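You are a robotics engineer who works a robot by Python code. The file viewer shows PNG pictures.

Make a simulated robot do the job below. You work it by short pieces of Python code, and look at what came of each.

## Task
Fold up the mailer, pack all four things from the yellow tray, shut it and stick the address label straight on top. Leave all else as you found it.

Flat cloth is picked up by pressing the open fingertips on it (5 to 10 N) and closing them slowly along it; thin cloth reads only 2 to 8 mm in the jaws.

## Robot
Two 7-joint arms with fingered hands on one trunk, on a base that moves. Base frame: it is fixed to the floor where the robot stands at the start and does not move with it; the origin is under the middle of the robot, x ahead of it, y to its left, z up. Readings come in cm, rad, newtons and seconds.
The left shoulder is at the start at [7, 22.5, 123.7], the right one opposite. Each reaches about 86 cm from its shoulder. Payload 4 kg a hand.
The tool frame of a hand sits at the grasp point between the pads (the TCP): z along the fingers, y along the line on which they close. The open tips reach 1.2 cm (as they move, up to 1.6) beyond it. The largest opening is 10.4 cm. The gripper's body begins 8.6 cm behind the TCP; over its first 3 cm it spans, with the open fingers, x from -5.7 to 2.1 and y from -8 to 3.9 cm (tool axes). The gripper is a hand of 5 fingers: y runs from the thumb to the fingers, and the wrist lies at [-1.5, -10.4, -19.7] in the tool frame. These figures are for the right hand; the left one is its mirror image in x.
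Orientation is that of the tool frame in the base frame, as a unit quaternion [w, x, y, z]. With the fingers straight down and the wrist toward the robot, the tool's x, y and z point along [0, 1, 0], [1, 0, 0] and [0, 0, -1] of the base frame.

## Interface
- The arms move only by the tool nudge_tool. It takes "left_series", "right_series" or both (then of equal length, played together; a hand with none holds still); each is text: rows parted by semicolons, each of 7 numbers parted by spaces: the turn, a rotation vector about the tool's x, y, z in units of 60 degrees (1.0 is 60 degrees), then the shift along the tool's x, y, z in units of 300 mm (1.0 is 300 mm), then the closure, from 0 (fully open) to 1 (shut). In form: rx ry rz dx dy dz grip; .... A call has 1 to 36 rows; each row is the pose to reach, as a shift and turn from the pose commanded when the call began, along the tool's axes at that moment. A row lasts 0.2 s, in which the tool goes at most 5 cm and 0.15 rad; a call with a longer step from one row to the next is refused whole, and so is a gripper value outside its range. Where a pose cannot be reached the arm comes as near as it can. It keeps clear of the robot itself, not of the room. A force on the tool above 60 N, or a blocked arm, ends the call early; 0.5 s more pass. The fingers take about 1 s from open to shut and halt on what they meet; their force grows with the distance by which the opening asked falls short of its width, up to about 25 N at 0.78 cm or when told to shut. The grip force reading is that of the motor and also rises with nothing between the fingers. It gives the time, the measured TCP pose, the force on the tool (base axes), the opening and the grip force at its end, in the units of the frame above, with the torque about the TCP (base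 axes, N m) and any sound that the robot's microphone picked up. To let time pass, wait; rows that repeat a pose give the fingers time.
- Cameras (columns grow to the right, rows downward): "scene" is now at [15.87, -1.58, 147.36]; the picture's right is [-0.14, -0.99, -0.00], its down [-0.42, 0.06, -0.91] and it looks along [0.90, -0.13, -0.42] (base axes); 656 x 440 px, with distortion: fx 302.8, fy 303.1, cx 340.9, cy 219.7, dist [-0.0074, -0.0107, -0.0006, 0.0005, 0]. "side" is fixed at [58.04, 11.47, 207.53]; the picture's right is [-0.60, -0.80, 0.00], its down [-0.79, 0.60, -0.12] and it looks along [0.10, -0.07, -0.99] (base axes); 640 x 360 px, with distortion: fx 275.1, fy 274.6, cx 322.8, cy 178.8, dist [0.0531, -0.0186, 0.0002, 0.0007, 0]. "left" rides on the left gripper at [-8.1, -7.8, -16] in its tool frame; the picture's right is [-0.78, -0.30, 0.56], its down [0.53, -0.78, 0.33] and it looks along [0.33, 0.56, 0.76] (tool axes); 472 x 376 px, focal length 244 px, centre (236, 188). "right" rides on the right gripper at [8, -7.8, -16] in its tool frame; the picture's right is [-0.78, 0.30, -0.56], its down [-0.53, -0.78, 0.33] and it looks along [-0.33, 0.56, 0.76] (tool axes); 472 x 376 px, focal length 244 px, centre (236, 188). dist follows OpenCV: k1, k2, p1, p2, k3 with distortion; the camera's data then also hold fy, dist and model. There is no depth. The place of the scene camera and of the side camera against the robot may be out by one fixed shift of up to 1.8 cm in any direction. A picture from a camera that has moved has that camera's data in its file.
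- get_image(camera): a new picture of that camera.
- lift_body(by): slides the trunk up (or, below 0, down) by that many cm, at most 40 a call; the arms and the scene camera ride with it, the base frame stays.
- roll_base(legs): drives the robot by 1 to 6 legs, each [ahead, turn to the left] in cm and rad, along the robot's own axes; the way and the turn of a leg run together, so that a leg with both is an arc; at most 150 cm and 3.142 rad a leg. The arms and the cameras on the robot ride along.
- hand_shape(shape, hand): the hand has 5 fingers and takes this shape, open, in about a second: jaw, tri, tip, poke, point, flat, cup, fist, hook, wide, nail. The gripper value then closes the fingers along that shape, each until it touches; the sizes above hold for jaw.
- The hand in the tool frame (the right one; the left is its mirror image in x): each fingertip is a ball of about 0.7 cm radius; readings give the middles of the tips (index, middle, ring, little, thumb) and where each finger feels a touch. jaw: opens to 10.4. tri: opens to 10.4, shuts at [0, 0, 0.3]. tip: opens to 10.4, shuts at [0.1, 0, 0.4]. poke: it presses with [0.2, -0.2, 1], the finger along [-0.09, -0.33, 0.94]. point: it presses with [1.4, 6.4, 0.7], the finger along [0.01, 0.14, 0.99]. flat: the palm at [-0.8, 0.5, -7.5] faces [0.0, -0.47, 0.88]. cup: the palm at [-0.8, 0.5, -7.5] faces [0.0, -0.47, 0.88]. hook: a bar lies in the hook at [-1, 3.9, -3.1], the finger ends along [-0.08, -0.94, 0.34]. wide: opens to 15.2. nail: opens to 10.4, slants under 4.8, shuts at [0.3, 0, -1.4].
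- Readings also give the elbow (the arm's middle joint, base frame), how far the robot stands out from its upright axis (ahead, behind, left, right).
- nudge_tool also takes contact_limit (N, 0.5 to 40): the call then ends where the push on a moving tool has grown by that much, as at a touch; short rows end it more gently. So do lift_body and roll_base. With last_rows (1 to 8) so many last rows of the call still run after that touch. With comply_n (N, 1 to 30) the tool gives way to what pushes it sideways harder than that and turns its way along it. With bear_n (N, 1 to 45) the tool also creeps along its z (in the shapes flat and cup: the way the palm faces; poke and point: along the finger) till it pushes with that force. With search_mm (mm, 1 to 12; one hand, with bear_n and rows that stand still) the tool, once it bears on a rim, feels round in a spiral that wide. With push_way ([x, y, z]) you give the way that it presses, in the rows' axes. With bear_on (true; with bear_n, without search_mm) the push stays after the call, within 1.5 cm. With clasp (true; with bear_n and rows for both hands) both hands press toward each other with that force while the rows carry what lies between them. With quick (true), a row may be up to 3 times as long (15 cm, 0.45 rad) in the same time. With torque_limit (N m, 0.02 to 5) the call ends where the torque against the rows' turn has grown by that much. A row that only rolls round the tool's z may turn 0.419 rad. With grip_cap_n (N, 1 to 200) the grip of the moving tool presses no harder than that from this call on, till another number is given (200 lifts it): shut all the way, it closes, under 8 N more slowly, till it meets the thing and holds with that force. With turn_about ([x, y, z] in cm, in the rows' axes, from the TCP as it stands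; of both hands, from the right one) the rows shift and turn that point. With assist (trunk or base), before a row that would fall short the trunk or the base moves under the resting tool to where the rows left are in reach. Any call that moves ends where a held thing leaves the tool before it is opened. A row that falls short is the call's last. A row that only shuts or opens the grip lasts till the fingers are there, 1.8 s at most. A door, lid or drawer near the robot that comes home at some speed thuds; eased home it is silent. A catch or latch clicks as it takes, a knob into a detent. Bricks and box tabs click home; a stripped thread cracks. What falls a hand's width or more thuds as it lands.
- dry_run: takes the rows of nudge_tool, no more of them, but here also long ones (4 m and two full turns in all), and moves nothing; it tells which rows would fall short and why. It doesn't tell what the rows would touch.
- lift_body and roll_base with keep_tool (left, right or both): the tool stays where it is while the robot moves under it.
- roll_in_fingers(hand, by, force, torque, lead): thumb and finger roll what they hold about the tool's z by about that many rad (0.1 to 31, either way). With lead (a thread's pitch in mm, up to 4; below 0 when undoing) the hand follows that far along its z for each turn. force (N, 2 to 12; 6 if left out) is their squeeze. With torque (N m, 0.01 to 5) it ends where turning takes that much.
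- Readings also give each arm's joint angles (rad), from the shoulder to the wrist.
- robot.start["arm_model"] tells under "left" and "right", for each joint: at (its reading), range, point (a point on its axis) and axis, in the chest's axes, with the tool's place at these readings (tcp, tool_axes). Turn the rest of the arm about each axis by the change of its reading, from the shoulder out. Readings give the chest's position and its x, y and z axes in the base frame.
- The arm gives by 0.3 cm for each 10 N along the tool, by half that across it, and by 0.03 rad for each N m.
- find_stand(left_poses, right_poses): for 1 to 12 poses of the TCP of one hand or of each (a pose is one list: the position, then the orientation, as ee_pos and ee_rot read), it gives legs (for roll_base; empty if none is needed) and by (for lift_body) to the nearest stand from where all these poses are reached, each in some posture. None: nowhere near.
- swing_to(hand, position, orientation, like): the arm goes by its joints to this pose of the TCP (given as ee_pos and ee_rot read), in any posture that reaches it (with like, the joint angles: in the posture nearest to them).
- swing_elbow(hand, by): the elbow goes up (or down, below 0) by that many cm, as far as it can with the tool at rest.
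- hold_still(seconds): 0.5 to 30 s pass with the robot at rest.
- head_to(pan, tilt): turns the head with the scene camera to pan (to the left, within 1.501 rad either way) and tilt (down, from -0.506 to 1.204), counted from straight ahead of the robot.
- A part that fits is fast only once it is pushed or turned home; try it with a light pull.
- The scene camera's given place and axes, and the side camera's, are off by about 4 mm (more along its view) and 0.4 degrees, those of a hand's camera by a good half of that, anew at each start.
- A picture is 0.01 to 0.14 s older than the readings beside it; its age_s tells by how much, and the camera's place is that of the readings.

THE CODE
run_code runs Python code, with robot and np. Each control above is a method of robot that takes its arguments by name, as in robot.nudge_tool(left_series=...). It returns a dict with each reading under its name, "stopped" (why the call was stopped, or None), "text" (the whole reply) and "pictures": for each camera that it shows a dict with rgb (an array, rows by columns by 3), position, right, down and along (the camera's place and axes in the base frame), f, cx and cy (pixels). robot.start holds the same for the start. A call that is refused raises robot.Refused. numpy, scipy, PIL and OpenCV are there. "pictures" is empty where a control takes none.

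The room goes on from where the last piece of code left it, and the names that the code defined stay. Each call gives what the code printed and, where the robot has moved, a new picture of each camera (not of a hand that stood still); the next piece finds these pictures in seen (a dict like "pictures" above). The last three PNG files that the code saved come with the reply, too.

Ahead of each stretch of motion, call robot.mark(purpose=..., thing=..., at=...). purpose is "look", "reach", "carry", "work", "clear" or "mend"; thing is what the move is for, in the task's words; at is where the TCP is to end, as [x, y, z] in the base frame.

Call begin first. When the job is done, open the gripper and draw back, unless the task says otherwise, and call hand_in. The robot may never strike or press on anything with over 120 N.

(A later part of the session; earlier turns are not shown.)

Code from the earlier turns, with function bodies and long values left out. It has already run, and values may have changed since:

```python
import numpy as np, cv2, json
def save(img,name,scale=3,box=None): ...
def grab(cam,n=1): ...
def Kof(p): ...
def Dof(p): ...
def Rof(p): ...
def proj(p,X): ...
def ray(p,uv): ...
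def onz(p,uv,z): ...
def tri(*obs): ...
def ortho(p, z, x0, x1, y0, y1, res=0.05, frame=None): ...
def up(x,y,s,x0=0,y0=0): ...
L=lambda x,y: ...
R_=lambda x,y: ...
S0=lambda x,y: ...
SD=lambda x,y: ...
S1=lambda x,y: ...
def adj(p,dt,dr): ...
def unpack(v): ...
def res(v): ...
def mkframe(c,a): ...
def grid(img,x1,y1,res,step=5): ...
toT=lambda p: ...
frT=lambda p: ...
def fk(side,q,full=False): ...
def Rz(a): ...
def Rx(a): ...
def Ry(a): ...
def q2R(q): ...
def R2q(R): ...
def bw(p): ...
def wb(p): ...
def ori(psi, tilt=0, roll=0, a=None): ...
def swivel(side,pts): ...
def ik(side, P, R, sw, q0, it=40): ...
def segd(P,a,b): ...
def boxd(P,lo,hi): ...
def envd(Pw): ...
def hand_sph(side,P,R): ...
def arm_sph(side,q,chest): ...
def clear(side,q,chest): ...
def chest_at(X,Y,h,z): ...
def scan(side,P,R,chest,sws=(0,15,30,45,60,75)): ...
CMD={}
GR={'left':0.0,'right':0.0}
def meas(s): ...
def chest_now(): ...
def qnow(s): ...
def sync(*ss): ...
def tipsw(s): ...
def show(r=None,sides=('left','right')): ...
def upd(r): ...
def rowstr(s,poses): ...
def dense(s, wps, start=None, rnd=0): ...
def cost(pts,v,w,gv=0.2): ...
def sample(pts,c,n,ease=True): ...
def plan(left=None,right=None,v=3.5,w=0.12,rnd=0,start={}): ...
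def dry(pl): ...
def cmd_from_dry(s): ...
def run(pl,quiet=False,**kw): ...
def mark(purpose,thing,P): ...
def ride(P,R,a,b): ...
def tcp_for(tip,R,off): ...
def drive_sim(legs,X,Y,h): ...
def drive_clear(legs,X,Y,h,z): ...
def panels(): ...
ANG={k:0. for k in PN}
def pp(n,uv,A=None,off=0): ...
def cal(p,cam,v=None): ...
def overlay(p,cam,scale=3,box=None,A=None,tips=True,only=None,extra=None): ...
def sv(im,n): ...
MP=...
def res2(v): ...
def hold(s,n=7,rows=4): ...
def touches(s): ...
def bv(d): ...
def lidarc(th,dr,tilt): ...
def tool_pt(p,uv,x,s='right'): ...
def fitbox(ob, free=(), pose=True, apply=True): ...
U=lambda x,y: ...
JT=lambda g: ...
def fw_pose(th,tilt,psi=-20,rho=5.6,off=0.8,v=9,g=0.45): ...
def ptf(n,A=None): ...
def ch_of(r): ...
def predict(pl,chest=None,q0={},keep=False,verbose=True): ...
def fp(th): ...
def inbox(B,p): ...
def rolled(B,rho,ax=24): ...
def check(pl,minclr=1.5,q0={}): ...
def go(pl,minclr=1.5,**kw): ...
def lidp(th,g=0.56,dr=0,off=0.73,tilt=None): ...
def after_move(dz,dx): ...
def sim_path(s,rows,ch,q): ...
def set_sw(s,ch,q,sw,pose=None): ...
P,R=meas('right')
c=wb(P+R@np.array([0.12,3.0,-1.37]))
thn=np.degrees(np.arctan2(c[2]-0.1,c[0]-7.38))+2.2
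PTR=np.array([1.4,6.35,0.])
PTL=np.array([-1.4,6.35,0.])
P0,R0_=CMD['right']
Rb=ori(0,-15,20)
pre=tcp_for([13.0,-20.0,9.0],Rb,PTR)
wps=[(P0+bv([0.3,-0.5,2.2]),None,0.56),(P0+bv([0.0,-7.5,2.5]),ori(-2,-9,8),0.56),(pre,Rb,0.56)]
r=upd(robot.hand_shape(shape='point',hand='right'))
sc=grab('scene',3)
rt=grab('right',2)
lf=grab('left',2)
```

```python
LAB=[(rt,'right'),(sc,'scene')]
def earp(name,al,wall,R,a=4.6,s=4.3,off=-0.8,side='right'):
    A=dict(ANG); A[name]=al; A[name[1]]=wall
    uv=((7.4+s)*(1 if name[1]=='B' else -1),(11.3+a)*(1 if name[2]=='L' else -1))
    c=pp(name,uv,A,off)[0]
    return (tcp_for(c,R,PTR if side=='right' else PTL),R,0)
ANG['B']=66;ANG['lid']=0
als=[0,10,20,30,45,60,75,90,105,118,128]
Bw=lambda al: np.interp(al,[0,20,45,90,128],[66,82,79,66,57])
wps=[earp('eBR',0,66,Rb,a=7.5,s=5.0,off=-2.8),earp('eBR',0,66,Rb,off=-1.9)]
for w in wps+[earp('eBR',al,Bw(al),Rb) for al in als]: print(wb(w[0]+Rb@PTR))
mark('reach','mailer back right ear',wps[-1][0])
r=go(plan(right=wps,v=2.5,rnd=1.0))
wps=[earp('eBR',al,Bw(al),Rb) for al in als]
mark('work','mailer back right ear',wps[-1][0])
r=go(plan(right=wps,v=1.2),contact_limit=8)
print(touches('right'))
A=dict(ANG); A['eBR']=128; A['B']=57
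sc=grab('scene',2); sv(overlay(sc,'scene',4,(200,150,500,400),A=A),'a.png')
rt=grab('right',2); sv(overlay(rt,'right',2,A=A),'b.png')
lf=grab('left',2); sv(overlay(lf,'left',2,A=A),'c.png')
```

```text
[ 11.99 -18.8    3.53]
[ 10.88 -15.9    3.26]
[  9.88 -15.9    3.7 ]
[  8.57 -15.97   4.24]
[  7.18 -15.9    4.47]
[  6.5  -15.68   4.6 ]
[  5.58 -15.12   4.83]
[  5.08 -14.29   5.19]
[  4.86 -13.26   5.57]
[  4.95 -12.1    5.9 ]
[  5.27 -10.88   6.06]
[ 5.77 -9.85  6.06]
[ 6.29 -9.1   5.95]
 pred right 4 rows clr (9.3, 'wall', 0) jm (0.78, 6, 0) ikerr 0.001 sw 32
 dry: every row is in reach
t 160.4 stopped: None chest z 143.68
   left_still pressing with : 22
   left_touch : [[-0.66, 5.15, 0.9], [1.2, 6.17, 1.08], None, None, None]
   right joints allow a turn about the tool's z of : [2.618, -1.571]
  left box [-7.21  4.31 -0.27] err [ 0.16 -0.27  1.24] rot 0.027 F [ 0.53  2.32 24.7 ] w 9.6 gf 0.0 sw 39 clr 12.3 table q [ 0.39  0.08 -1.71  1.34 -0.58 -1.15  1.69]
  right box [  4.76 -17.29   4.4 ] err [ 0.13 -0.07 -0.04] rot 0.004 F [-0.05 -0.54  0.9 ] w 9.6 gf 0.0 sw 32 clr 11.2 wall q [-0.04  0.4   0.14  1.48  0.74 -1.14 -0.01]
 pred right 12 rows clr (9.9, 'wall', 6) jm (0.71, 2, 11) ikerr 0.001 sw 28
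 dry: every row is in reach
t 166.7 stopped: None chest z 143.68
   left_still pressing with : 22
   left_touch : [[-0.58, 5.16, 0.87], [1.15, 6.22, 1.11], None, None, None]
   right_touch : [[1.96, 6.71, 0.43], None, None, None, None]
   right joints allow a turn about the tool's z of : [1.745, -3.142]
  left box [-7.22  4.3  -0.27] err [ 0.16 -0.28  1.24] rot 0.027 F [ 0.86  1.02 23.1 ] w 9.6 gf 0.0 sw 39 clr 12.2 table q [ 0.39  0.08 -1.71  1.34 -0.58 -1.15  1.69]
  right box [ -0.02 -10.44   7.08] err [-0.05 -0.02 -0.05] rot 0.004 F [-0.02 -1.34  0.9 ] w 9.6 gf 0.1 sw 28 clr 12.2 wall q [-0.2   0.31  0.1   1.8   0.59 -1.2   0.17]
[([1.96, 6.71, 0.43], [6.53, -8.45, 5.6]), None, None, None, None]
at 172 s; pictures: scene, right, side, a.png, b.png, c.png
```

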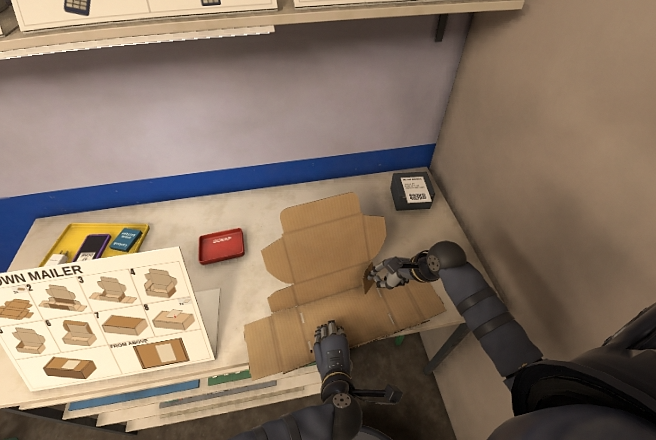

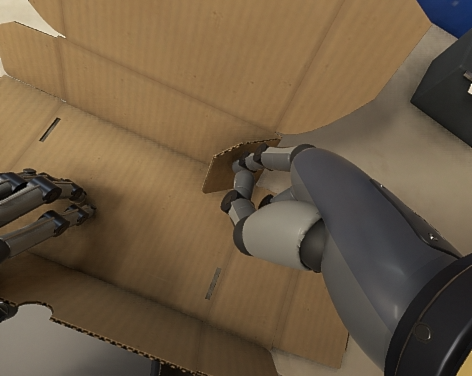

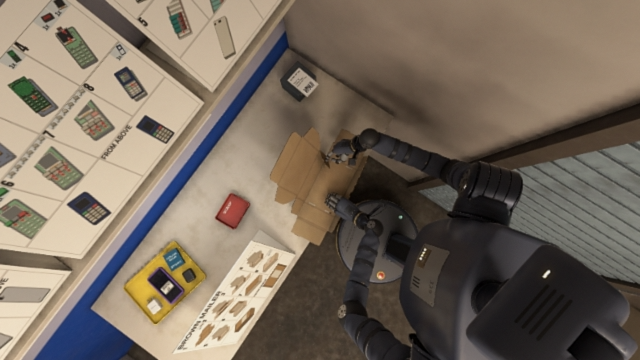

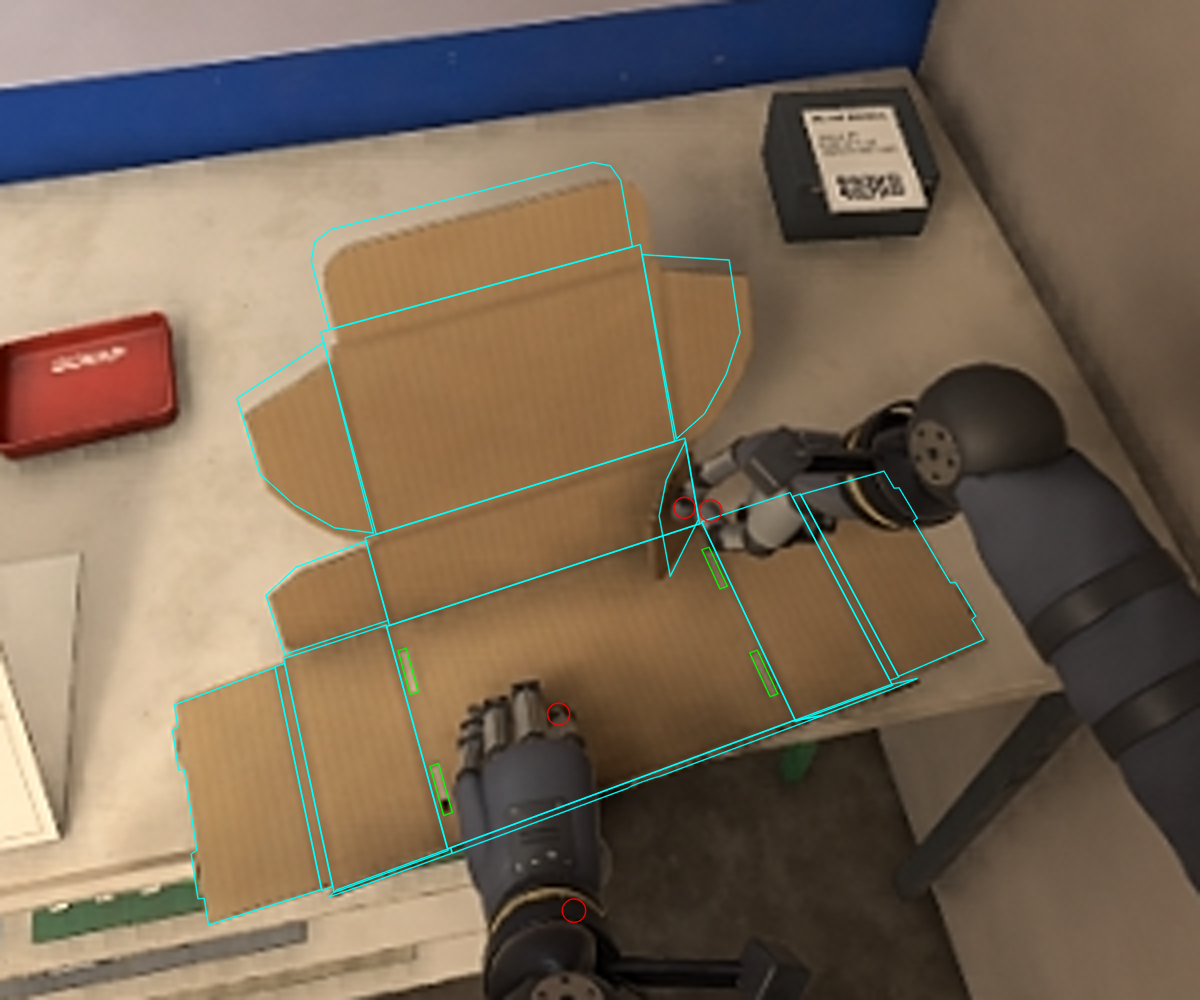

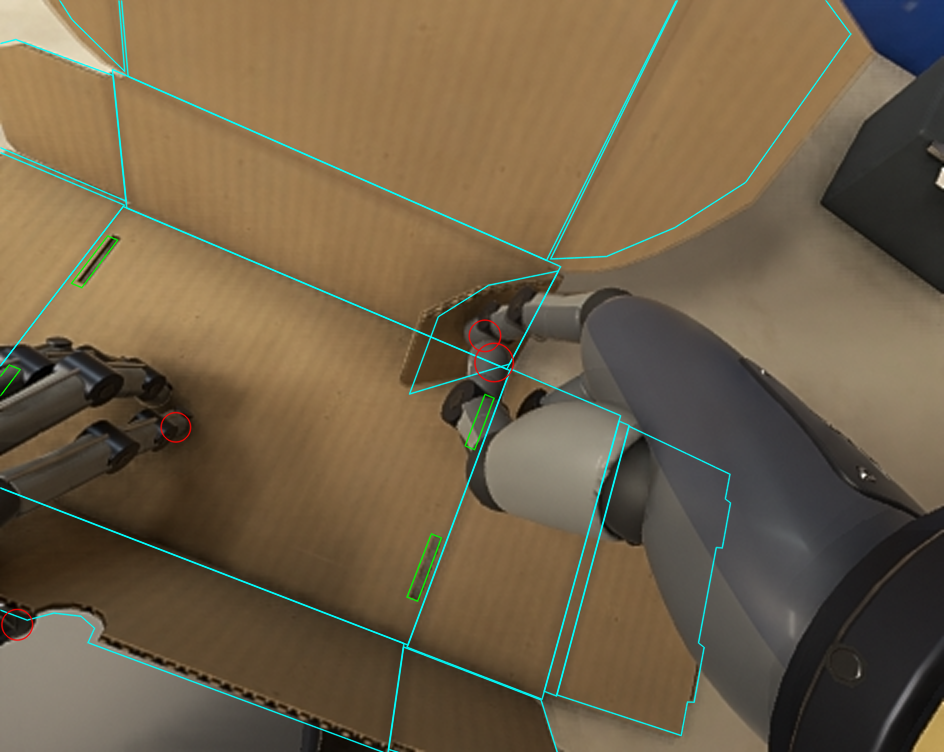

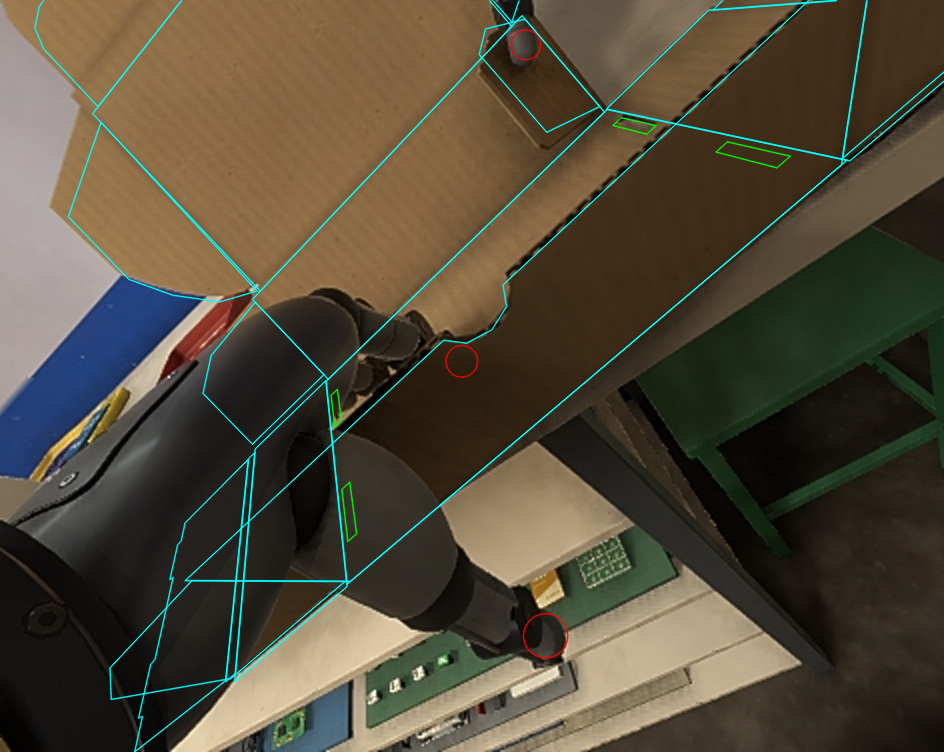

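```python
Rf=ori(0,-18,6)
Fw=lambda al: np.interp(al,[0,20,45,90,128],[72.5,84,81,72.5,70])
tp=lambda c,R: (tcp_for(c,R,PTR),R,0)
wps=[tp([4.5,-12.0,6.2],Rb),tp([2.5,-16.0,7.0],Rb),tp([-5,-17.8,8.8],ori(0,-17,12)),tp([-11.3,-17.2,8.3],Rf),earp('eFR',0,72.5,Rf,a=4.7,s=4.6,off=-2.6)]
mark('reach','mailer front right ear',wps[-1][0])
r=go(plan(right=wps,v=3.0,rnd=1.5))
rt=grab('right',1); ANG['eBR']=72; sv(overlay(rt,'right',2),'c.png')
wps=[earp('eFR',al,Fw(al),Rf,s=4.6,off=np.interp(al,[0,60,90],[-1.4,-1.0,-0.8])) for al in als]
mark('work','mailer front right ear',wps[-1][0])
r=go(plan(right=wps,v=1.5))
print(touches('right'))
A=dict(ANG); A['eFR']=128
sc=grab('scene',2); sv(overlay(sc,'scene',4,(200,150,500,400),A=A),'a.png')
rt=grab('right',2); sv(overlay(rt,'right',2,A=A),'b.png')
```

```text
pred right 11 rows clr (2.5, 'wall', 6) jm (0.33, 4, 8) ikerr 0.001 sw 54
 dry: every row is in reach
t 176.6 stopped: None chest z 143.63
   left_still pressing with : 22
   left_touch : [[-0.59, 5.07, 0.89], [1.16, 6.25, 1.23], None, None, None]
   right joints allow a turn about the tool's z of : [0.698, -3.665]
  left box [-7.16  4.24 -0.34] err [ 0.22 -0.33  1.17] rot 0.027 F [ 0.01  0.67 23.1 ] w 9.6 gf 0.0 sw 39 clr 12.3 table q [ 0.39  0.08 -1.71  1.34 -0.58 -1.15  1.69]
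  right box [-17.4  -17.21   5.67] err [-0.05  0.18  0.14] rot 0.004 F [ 0.35 -0.41 -0.5 ] w 9.6 gf 0.0 sw 53 clr 5.4 wall q [-0.72  0.3   0.25  2.09  0.48 -1.08  0.05]
 pred right 10 rows clr (5.1, 'wall', 2) jm (0.39, 4, 9) ikerr 0.001 sw 27
 dry: every row is in reach
t 180.7 stopped: None chest z 143.63
   left_still pressing with : 22
   left_touch : [[-0.63, 5.13, 0.94], [1.08, 6.24, 1.14], None, None, None]
   right_touch : [[1.85, 6.1, 0.21], None, None, None, None]
   right joints allow a turn about the tool's z of : [0.873, -3.84]
  left box [-7.11  4.22 -0.35] err [ 0.26 -0.36  1.16] rot 0.027 F [ 0.24  1.11 23.1 ] w 9.6 gf 0.1 sw 39 clr 12.3 table q [ 0.39  0.08 -1.71  1.34 -0.58 -1.15  1.69]
  right box [-11.27 -10.43   7.72] err [-0.08  0.06  0.07] rot 0.004 F [0.59 0.48 1.  ] w 0.0 gf 0.0 sw 27 clr 8.8 wall q [-0.49  0.24  0.07  2.12  0.28 -1.29  0.2 ]
[([1.85, 6.1, 0.21], [-5.47, -8.57, 5.82]), None, None, None, None]
at 184 s; pictures: scene, right, side, c.png, a.png, b.png
```

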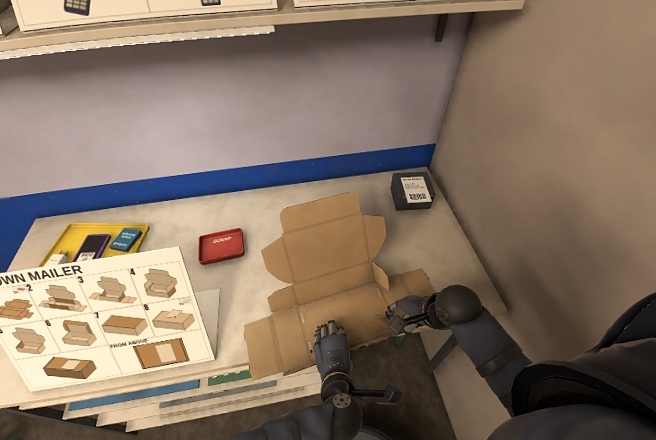

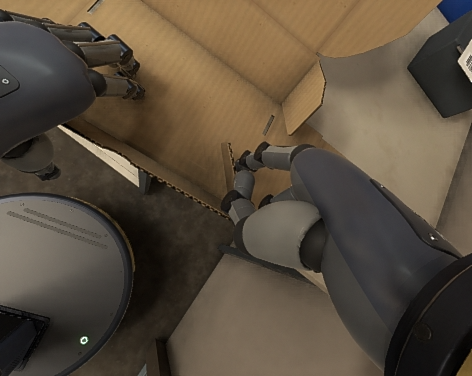

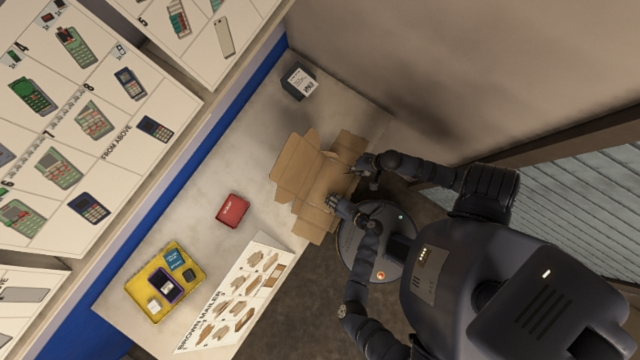

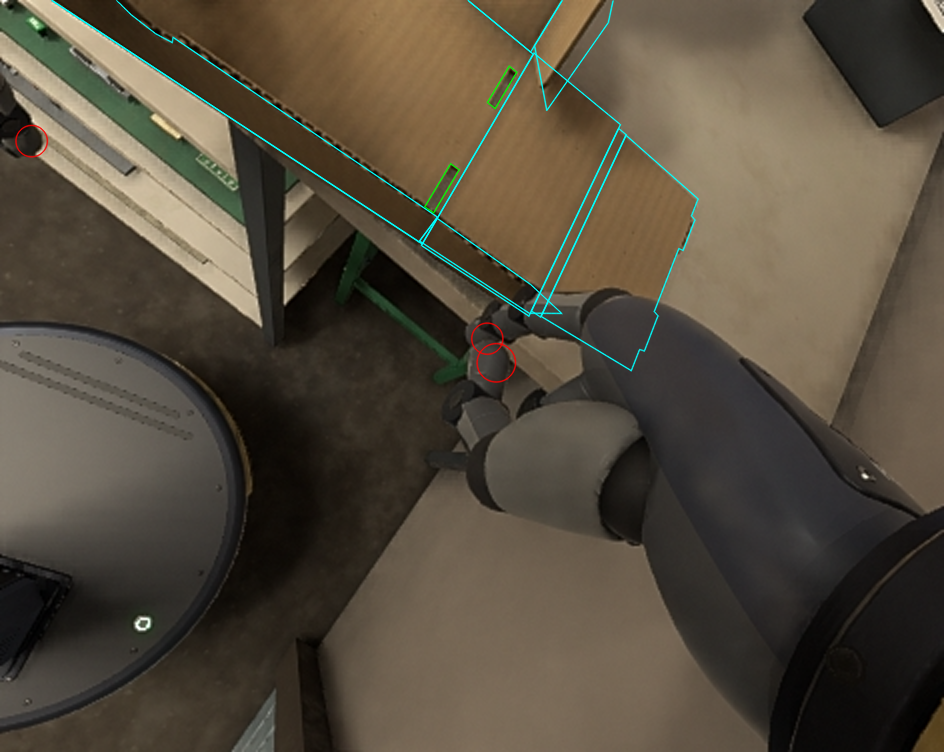

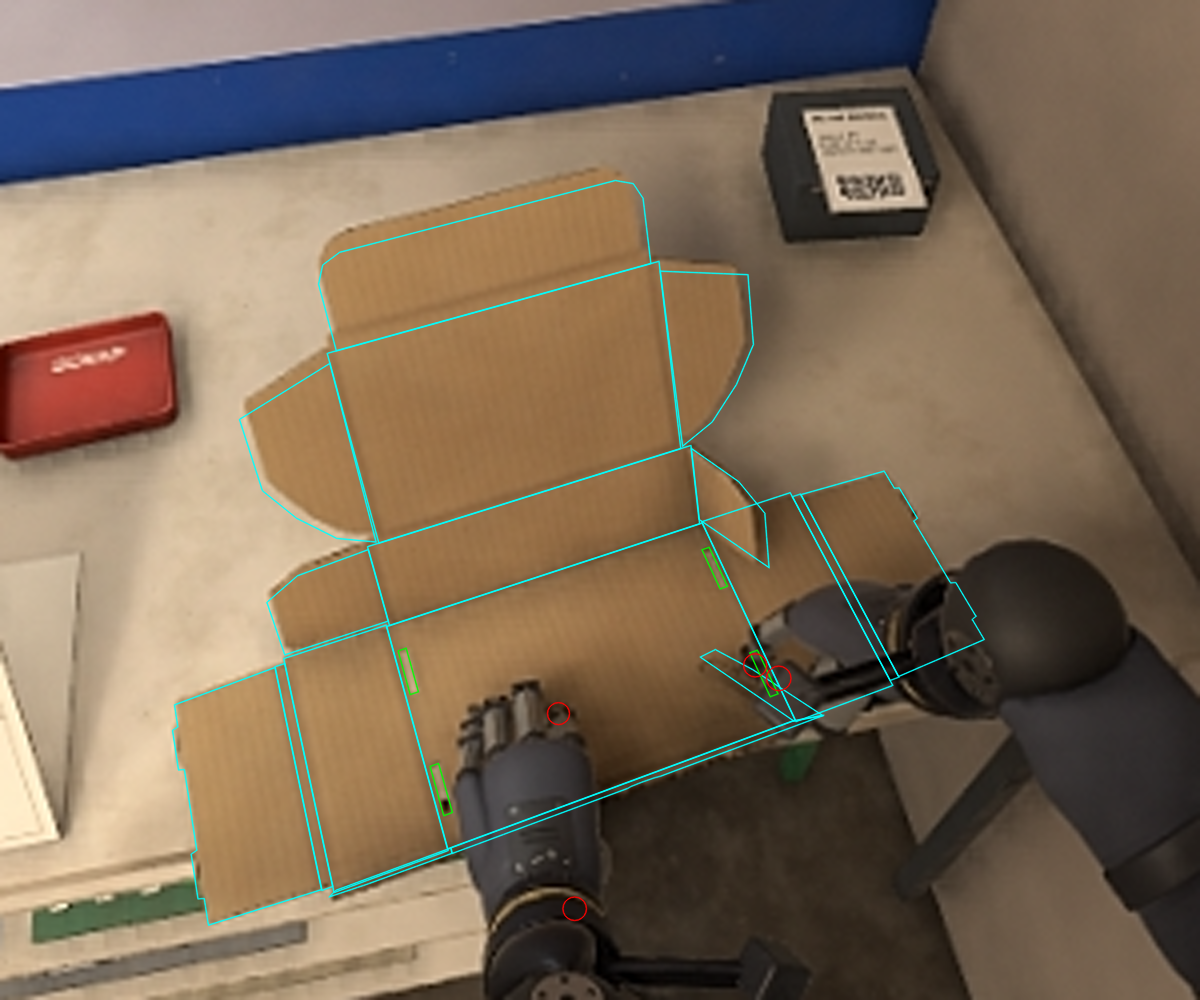

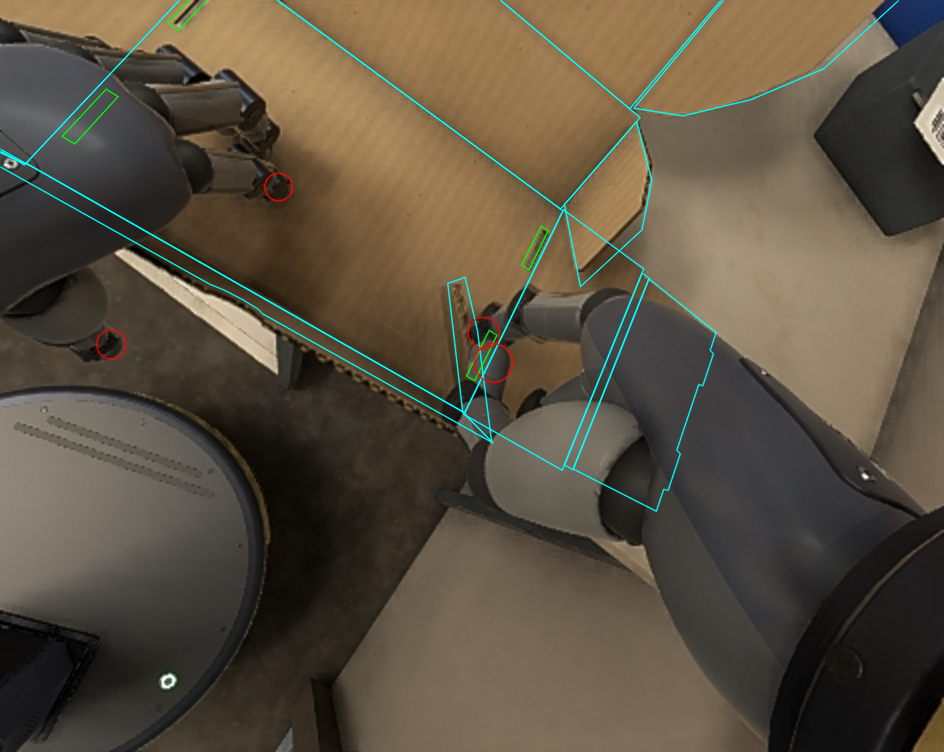

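```python
Rh=ori(15,-10,0); Rbl=ori(0,-15,-20)
tpl=lambda c,R,g=0: (tcp_for(c,R,PTL),R,g)
CMD['left']=(cmd_from_dry('left')[0],ori(-12,12))
P0=CMD['left'][0]
L_=[(P0+[0,0,4.5],ori(-12,6),0),(P0+bv([0.5,1,11]),ori(-10,-4),0),tpl([4,15,11.5],ori(-4,-13,-12)),tpl([13,19.5,9.5],Rbl)]
R_=[tp([-4.2,-10.5,8.5],Rf),tp([-2,-10,10.5],ori(3,-16,4)),tp([2.5,-4.5,8],Rh),tp([2.5,-3.5,1.3],Rh)]
pl=plan(left=L_,right=R_,v=3.0,rnd=1.5)
for a,b in zip(pl['left'],pl['right']):
    cl=a[0]+a[1]@np.array([-8.1,-7.8,-16]); cr=b[0]+b[1]@np.array([8,-7.8,-16])
    print(wb(a[0]+a[1]@PTL),wb(b[0]+b[1]@PTR),'cams',wb(cl),wb(cr),round(np.linalg.norm(cl-cr),1))
print(check(pl))
```

```text
[-1.45  1.83  0.71] [-4.89 -9.43  6.46] cams [-19.25  -1.23  13.93] [-13.22  -4.54  26.63] 14.4
[-1.39  1.84  2.79] [ -4.45 -10.03   7.66] cams [-18.44  -1.39  16.92] [-12.78  -5.14  27.82] 12.8
[-1.17  2.2   5.15] [ -3.55 -10.31   9.02] cams [-17.1   -1.43  20.45] [-12.17  -5.38  29.05] 10.7
[-0.91  2.72  7.49] [-2.24 -9.91 10.02] cams [-15.61  -1.36  23.87] [-11.48  -4.93  29.76] 8.0
[-0.18  4.48  9.17] [-0.98 -8.78  9.96] cams [-13.71   0.3   26.51] [-11.08  -4.06  29.34] 5.8
[0.91 7.19 9.78] [ 0.08 -7.51  9.38] cams [-11.76   3.36  27.84] [-10.75  -3.1   28.44] 6.6
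[ 1.99  9.9  10.38] [ 1.11 -6.23  8.81] cams [-9.83  6.46 29.08] [-10.46  -2.19  27.51] 8.8
[ 3.06 12.6  10.97] [ 2.06 -4.98  8.1 ] cams [-7.87  9.63 30.28] [-10.23  -1.36  26.43] 11.9
[ 4.51 15.1  11.32] [ 2.49 -4.31  6.71] cams [-5.6  12.64 31.14] [-9.99 -0.83 24.92] 15.5
[ 7.05 16.52 10.83] [ 2.5  -4.06  5.07] cams [-2.75 14.56 30.86] [-9.98 -0.58 23.28] 18.4
[ 9.64 17.82 10.26] [ 2.5  -3.82  3.43] cams [ 0.11 16.34 30.46] [-9.98 -0.33 21.64] 21.4
[11.84 18.92  9.76] [ 2.5  -3.61  2.04] cams [ 2.54 17.86 30.1 ] [-9.98 -0.12 20.25] 24.0
[13.  19.5  9.5] [ 2.5 -3.5  1.3] cams [ 3.82 18.68 29.9 ] [-9.98 -0.01 19.51] 25.4
 pred left 13 rows clr (2.2, 'board', 12) jm (0.49, 2, 0) ikerr 0.001 sw 60
 pred right 13 rows clr (7.9, 'wall', 2) jm (0.33, 4, 3) ikerr 0.001 sw 22
 dry: every row is in reach
True
at 187 s; pictures: scene, side
```

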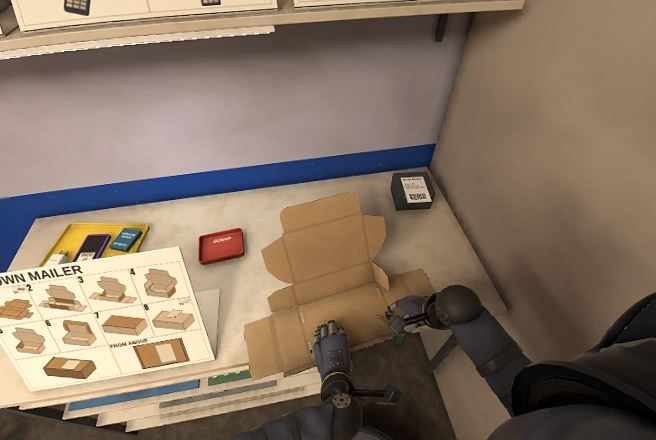

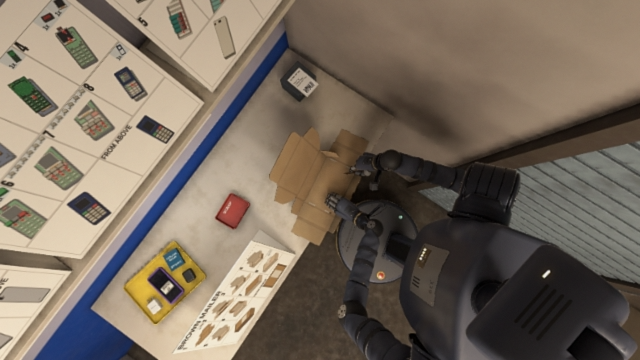

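```python
def hh(pl):
    n=len(next(iter(pl.values()))); best=(99,0); ch=chest_now(); q={s:qnow(s) for s in CMD}
    for i in range(n):
        S_={}
        for s in CMD:
            P,R=(pl[s][i] if s in pl else CMD[s])[:2]
            q[s],e=ik(s,ch[1].T@(P-ch[0]),ch[1].T@R,None,q[s]); C,rr=arm_sph(s,q[s],ch); S_[s]=(C[8:],rr[8:])
        d=np.linalg.norm(S_['left'][0][:,None]-S_['right'][0][None],axis=2)-S_['left'][1][:,None]-S_['right'][1][None]
        if d.min()<best[0]: best=(round(float(d.min()),1),i,np.unravel_index(d.argmin(),d.shape))
    print(' hand-hand',best); return best[0]
def seq(*pls):
    out={}
    sides=set(k for p in pls for k in p); cur={s:(CMD[s][0],CMD[s][1],GR[s]) for s in sides}
    for s in sides: out[s]=[]
    for p in pls:
        n=len(next(iter(p.values())))
        for s in sides:
            out[s]+=p[s] if s in p else [cur[s]]*n
            cur[s]=out[s][-1]
    return out
def merge(a,b,delay_b=0):
    sa=next(iter(a)); sb=next(iter(b)); A_=list(a[sa]); B_=[(CMD[sb][0],CMD[sb][1],GR[sb])]*delay_b+list(b[sb]); n=max(len(A_),len(B_))
    return {sa:A_+[A_[-1]]*(n-len(A_)),sb:B_+[B_[-1]]*(n-len(B_))}
Rbl=ori(8,-15,-17)
L_=[(P0+[0,0,4.0],ori(-12,8),0),(P0+bv([0.5,3,10.5]),ori(-14,2),0),tpl([3,15,11.5],ori(-4,-10,-10)),tpl([12.5,19,9],Rbl)]
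R_=[tp([-4.2,-11,8.5],Rf),tp([-2,-12.5,10.5],ori(0,-17,6)),tp([1,-10.5,10.5],ori(3,-16,4)),tp([2.5,-4.5,7],Rh),tp([2.5,-3.5,1.3],Rh)]
pl=merge(plan(right=R_,v=1.9,rnd=1.5),plan(left=L_,v=3.4,rnd=1.5),2)
if hh(pl)>1.5:
    mark('reach','mailer base (hold) and back left ear',pl['left'][-1][0])
    r=go(pl)
    mark('work','mailer base (hold it down)',CMD['right'][0]-[0,0,0.5])
    r=hold('right',22,rows=5); print(touches('right'))
    mark('reach','mailer back left ear',CMD['left'][0])
    r=upd(robot.hand_shape(shape='point',hand='left')); GR['left']=0; show(r)
    ANG['eFR']=70; ANG['B']=62
    sc=grab('scene',2); sv(overlay(sc,'scene',4,(200,150,500,400)),'a.png')
    rt=grab('right',2); sv(overlay(rt,'right',2),'b.png')
    lf=grab('left',2); sv(overlay(lf,'left',2),'c.png')
```

```text
hand-hand (5.0, 6, (np.int64(5), np.int64(5)))
 pred right 13 rows clr (7.4, 'wall', 2) jm (0.34, 4, 2) ikerr 0.000 sw 22
 pred left 13 rows clr (3.6, 'board', 12) jm (0.47, 2, 0) ikerr 0.001 sw 59
 dry: every row is in reach
t 192.6 stopped: None chest z 143.63
   left joints allow a turn about the tool's z of : [0.698, -2.269]
   right joints allow a turn about the tool's z of : [0.698, -3.665]
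  left box [ 6.01 19.55 10.55] err [-0.12  0.09  0.3 ] rot 0.007 F [ 0.71 -0.14 -0.3 ] w 9.82 gf 0.1 sw 59 clr 3.4 board q [ 0.65  0.47 -1.21  1.63  0.5  -1.1   1.31]
  right box [-3.2  -6.58  2.32] err [-0.02 -0.11 -0.08] rot 0.008 F [-0.21  0.9   0.  ] w 0.0 gf 0.1 sw 21 clr 12.1 wall q [-0.28  0.26 -0.14  1.83  0.19 -1.04  0.03]
t 194.1 stopped: None chest z 143.73
   left_mean force : [0.09, -0.18, 0.08]
   right_mean force : [-3.1, -3.28, 14.0]
   right_still pressing with : 22
   right_touch : [[1.27, 6.7, 0.47], None, None, None, None]
   right joints allow a turn about the tool's z of : [0.698, -3.491]
  left box [ 5.73 19.55 10.55] err [-0.4   0.09  0.3 ] rot 0.007 F [ 0.13 -0.18  0.3 ] w 9.82 gf 0.0 sw 59 clr 3.4 board q [ 0.65  0.47 -1.21  1.63  0.5  -1.1   1.31]
  right box [-3.11 -6.27  1.64] err [-0.05  0.17  1.03] rot 0.000 F [-6.38 -2.1  21.2 ] w 9.6 gf 0.1 sw 22 clr 11.6 wall q [-0.29  0.26 -0.14  1.8   0.2  -0.95  0.02]
[([1.27, 6.7, 0.47], [2.93, -3.33, 0.34]), None, None, None, None]
t 195.7 stopped: None chest z 143.73
   right_still pressing with : 22
   right_touch : [[1.4, 7.1, 0.38], None, None, None, None]
  left box [ 5.85 19.75 10.57] err [-0.29  0.29  0.32] rot 0.007 F [-0.54  0.05  0.  ] w 0.0 gf 0.0 sw 59 clr 3.3 board q [ 0.65  0.47 -1.21  1.63  0.5  -1.1   1.31]
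  right box [-3.11 -6.34  1.55] err [-0.05  0.1   0.94] rot 0.005 F [-5.53 -1.98 16.4 ] w 0.0 gf 0.0 sw 22 clr 11.6 wall q [-0.29  0.26 -0.14  1.8   0.2  -0.95  0.02]
at 196 s; pictures: scene, right, left, side, a.png, b.png, c.png
```

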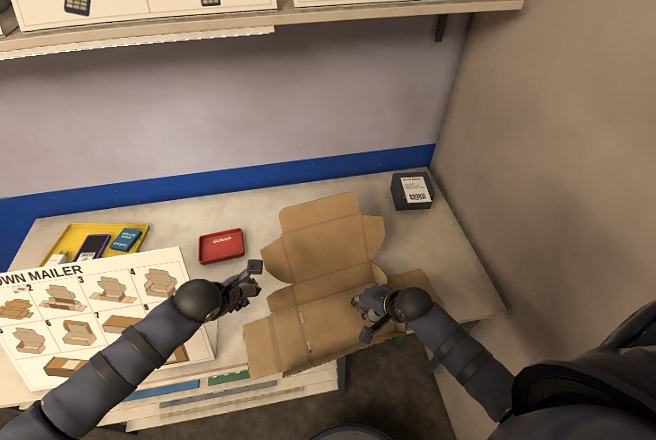

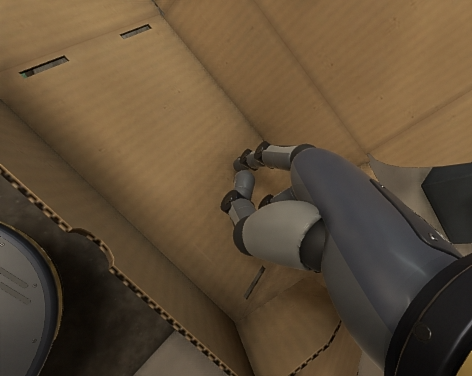

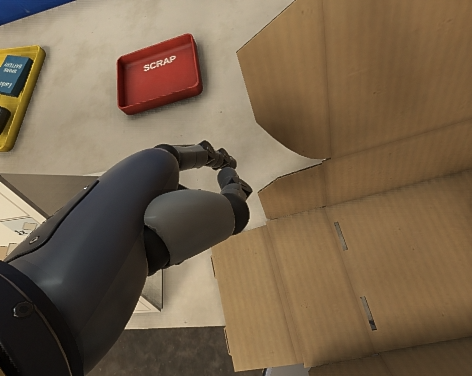

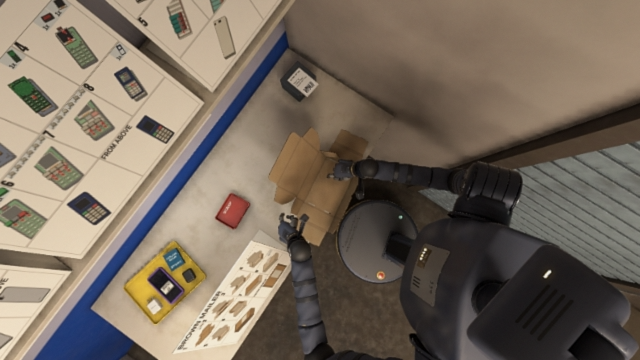

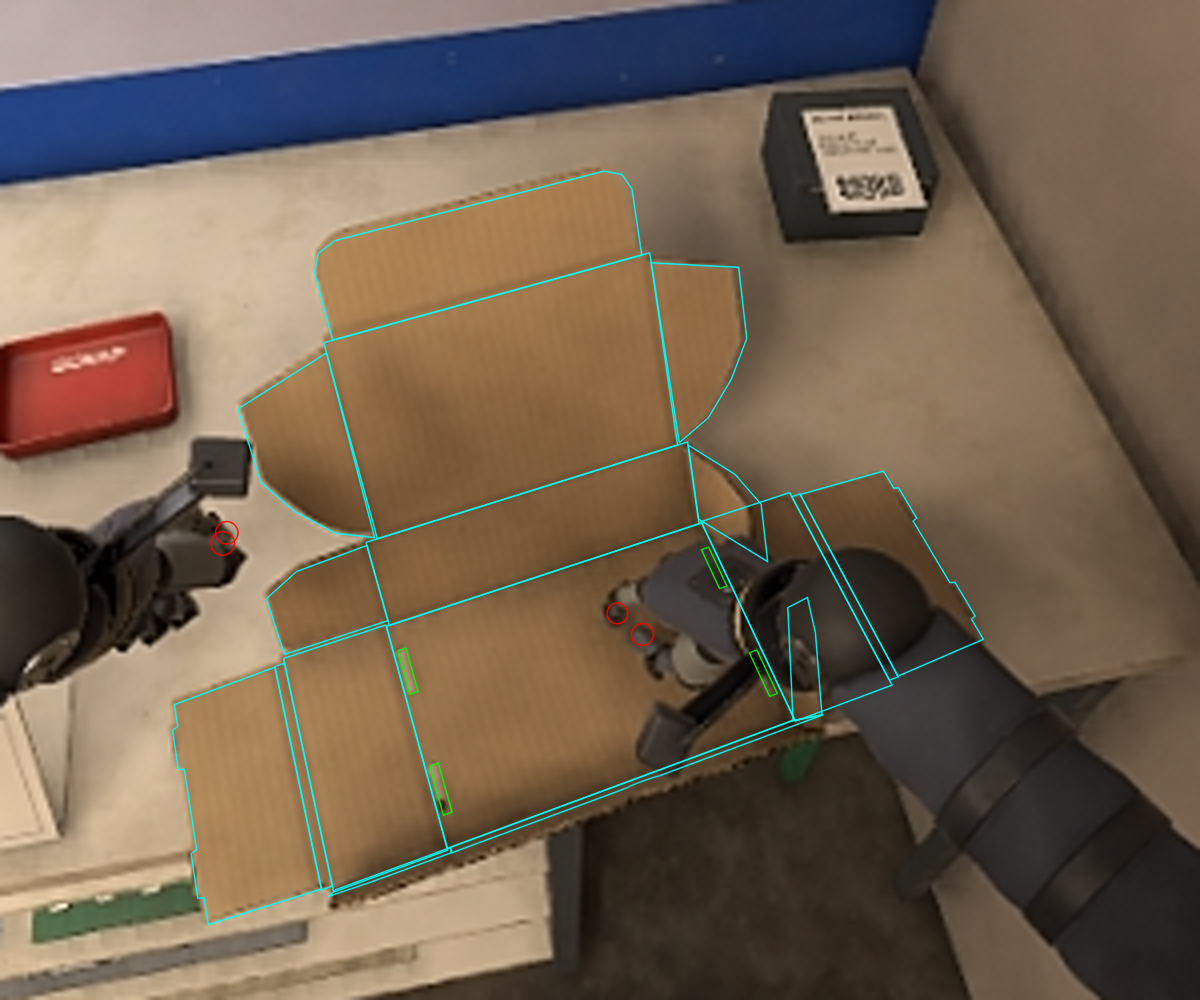

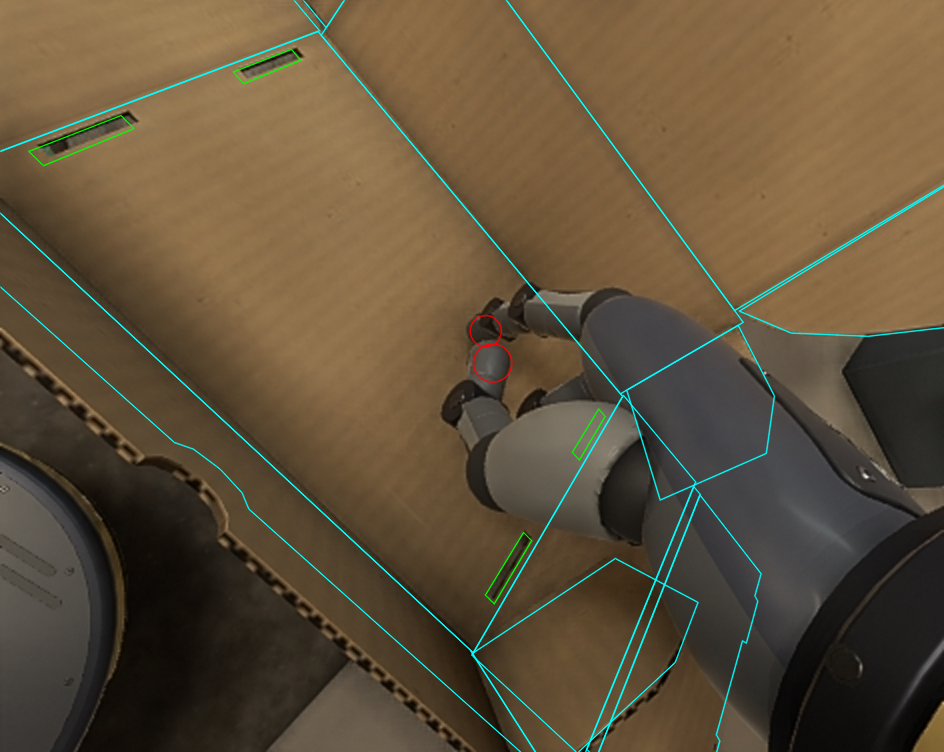

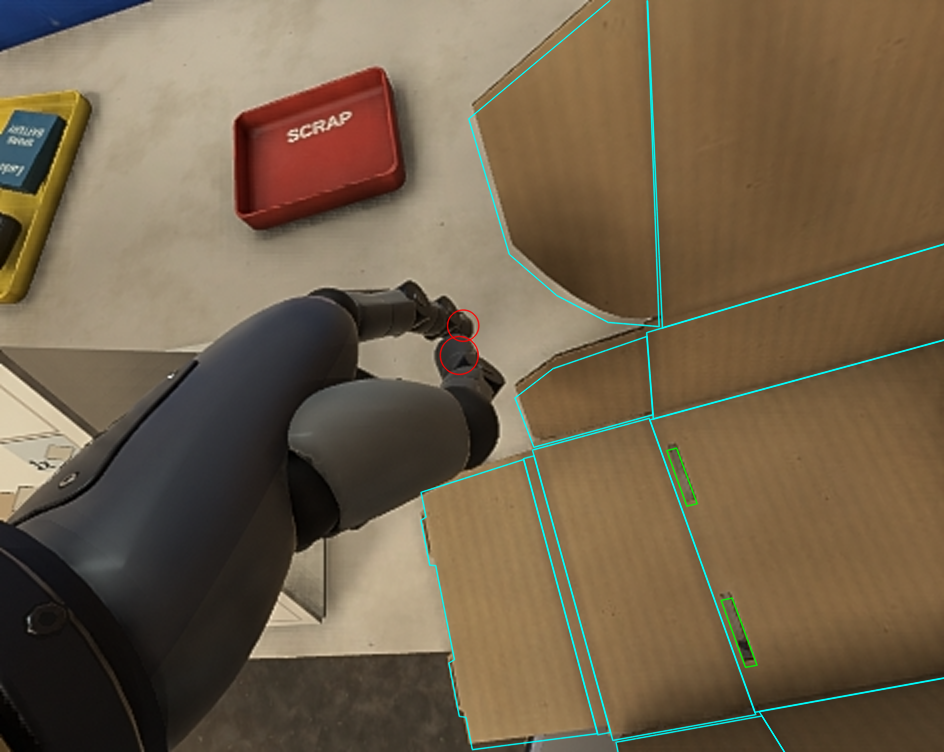

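```python
print(MP)
ob=[(rt,'right','F',(-14.2,1.15),up(138,460,2,0,0)),(rt,'right','F',(-14.2,-1.15),up(221,537,2,0,0)),
    (lf,'left','dL',(26,16.45),up(472,105,2,0,0)),(sc,'scene','dL',(26,16.45),U(240,406)),(sc,'scene','dR',(26,-16.45),U(735,266))]
fitbox(ob,free=('F','B'),pose=False)
sv(overlay(rt,'right',2),'b.png')
```

```text
{'slotBR': (3.95, -10.92), 'slotFR': (-3.95, -10.92), 'slotBL': (3.95, 10.92), 'slotFL': (-3.95, 10.92), 'iwFL': (-6.8, 25.7), 'iwBL': (6.8, 25.7), 'iwFR': (-6.8, -25.7), 'iwBR': (6.8, -25.7), 'earFR': (-12.3, -18.3), 'earFL': (-12.3, 18.3), 'notchR': (-14.2, -1), 'notchL': (-14.2, 1), 'earBL': (12.4, 18.3), 'dL': (26, 16.45)}
centre [65.43  2.69] T [ 62.79 -18.59] ang T 8.53 shift [0. 0.] {'F': np.float64(65.8), 'B': np.float64(58.9)} res [[0.3, 1.3], [2.5, 0.7], [-2.0, 3.5], [-0.5, -0.8], [-0.8, -0.6]]
at 196 s; pictures: b.png
```

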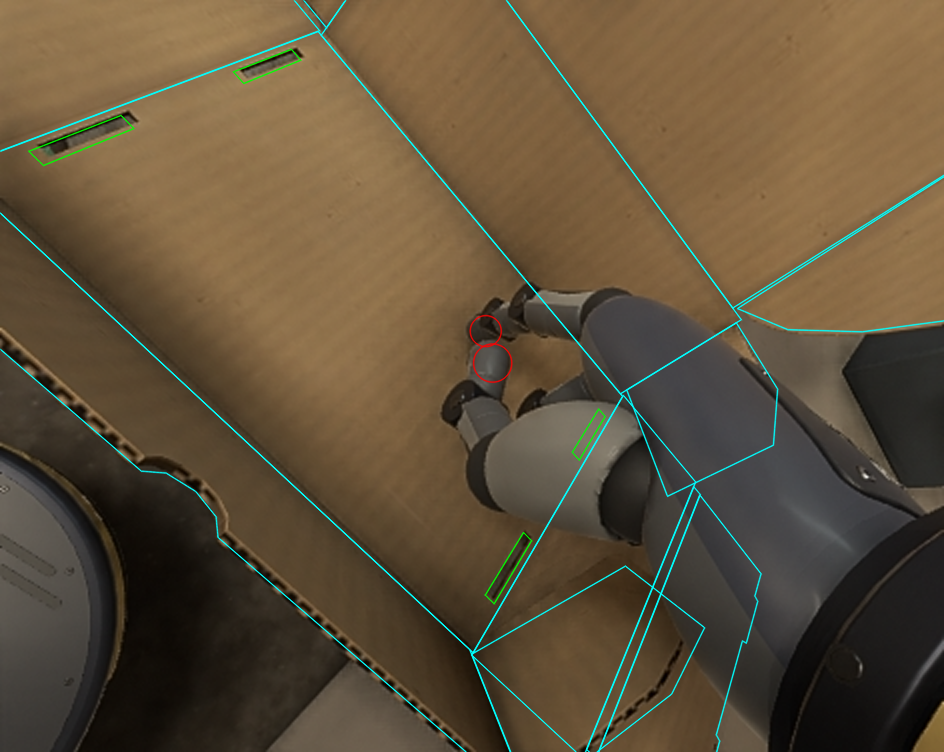

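```python
als=[0,10,20,30,45,60,75,90,105,118,128]
Bw=lambda al: np.interp(al,[0,20,45,90,128],[59,76,76,68,63])
Fw=lambda al: np.interp(al,[0,20,45,90,128],[66,80,79,72,68])
kw=dict(side='left')
wps=[earp('eBL',0,59,Rbl,a=7.3,s=5.0,off=-2.6,**kw),earp('eBL',0,59,Rbl,off=-1.9,**kw)]
for w in wps: print(wb(w[0]+Rbl@PTL))
mark('reach','mailer back left ear',wps[-1][0])
r=go(plan(left=wps,v=2.5,rnd=1.0),quiet=True)
wps=[earp('eBL',al,Bw(al),Rbl,**kw) for al in als]
mark('work','mailer back left ear',wps[-1][0])
r=go(plan(left=wps,v=1.5))
print(touches('left'))
A=dict(ANG); A['eBL']=128; A['B']=63
lf=grab('left',1); sv(overlay(lf,'left',2,A=A),'c.png')
Rfl=ori(0,-18,-6)
wps=[tpl([4.5,12.0,6.2],Rbl),tpl([2.5,16.0,7.0],Rbl),tpl([-5,17.8,8.8],ori(3,-17,-11)),tpl([-11.8,17.2,8.3],Rfl),earp('eFL',0,66,Rfl,a=4.7,s=4.6,off=-2.7,**kw)]
mark('reach','mailer front left ear',wps[-1][0])
r=go(plan(left=wps,v=3.0,rnd=1.5))
ANG['eBL']=72
lf=grab('left',1); sv(overlay(lf,'left',2),'b.png')
```

```text
[12.2  18.6   3.05]
[11.24 15.9   2.81]
 pred left 4 rows clr (3.9, 'board', 0) jm (0.74, 2, 3) ikerr 0.000 sw 55
 dry: every row is in reach
 pred left 10 rows clr (7.1, 'board', 0) jm (0.66, 2, 9) ikerr 0.001 sw 46
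 dry: every row is in reach
t 200.3 stopped: None chest z 143.69
   left_touch : [[-1.83, 6.67, 0.61], None, None, None, None]
   right_still pressing with : 22
   right_touch : [[1.35, 6.92, 0.53], None, None, None, None]
   left joints allow a turn about the tool's z of : [1.047, -1.047]
  left box [-0.8   9.62  7.13] err [-0.12  0.06  0.08] rot 0.006 F [-0.97  0.73  0.2 ] w 9.59 gf 0.1 sw 46 clr 14.7 board q [ 0.52  0.26 -1.3   1.61  0.24 -1.18  1.5 ]
  right box [-2.85 -6.31  1.59] err [0.2  0.13 0.98] rot 0.011 F [-4.04 -1.06 22.1 ] w 0.02 gf 0.0 sw 22 clr 11.7 wall q [-0.29  0.26 -0.14  1.79  0.2  -0.94  0.02]
[([-1.83, 6.67, 0.61], [5.84, 8.63, 5.37]), None, None, None, None]
 pred left 11 rows clr (10.9, 'board', 2) jm (0.37, 4, 7) ikerr 0.001 sw 42
 dry: every row is in reach
t 203.8 stopped: None chest z 143.66
   right_still pressing with : 22
   right_touch : [[1.3, 6.83, 0.57], None, None, None, None]
   left joints allow a turn about the tool's z of : [1.396, -0.873]
  left box [-18.01  17.54   5.24] err [-0.19  0.14  0.21] rot 0.009 F [-0.68 -0.66  0.8 ] w 9.59 gf 0.2 sw 42 clr 19.0 board q [ 0.34  0.53 -1.5   2.    0.05 -1.36  1.49]
  right box [-2.82 -6.31  1.61] err [0.24 0.13 1.  ] rot 0.011 F [-4.53 -0.92 22.4 ] w 0.02 gf 0.2 sw 22 clr 11.7 wall q [-0.29  0.26 -0.14  1.8   0.2  -0.94  0.02]
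at 204 s; pictures: scene, left, side, c.png, b.png
```

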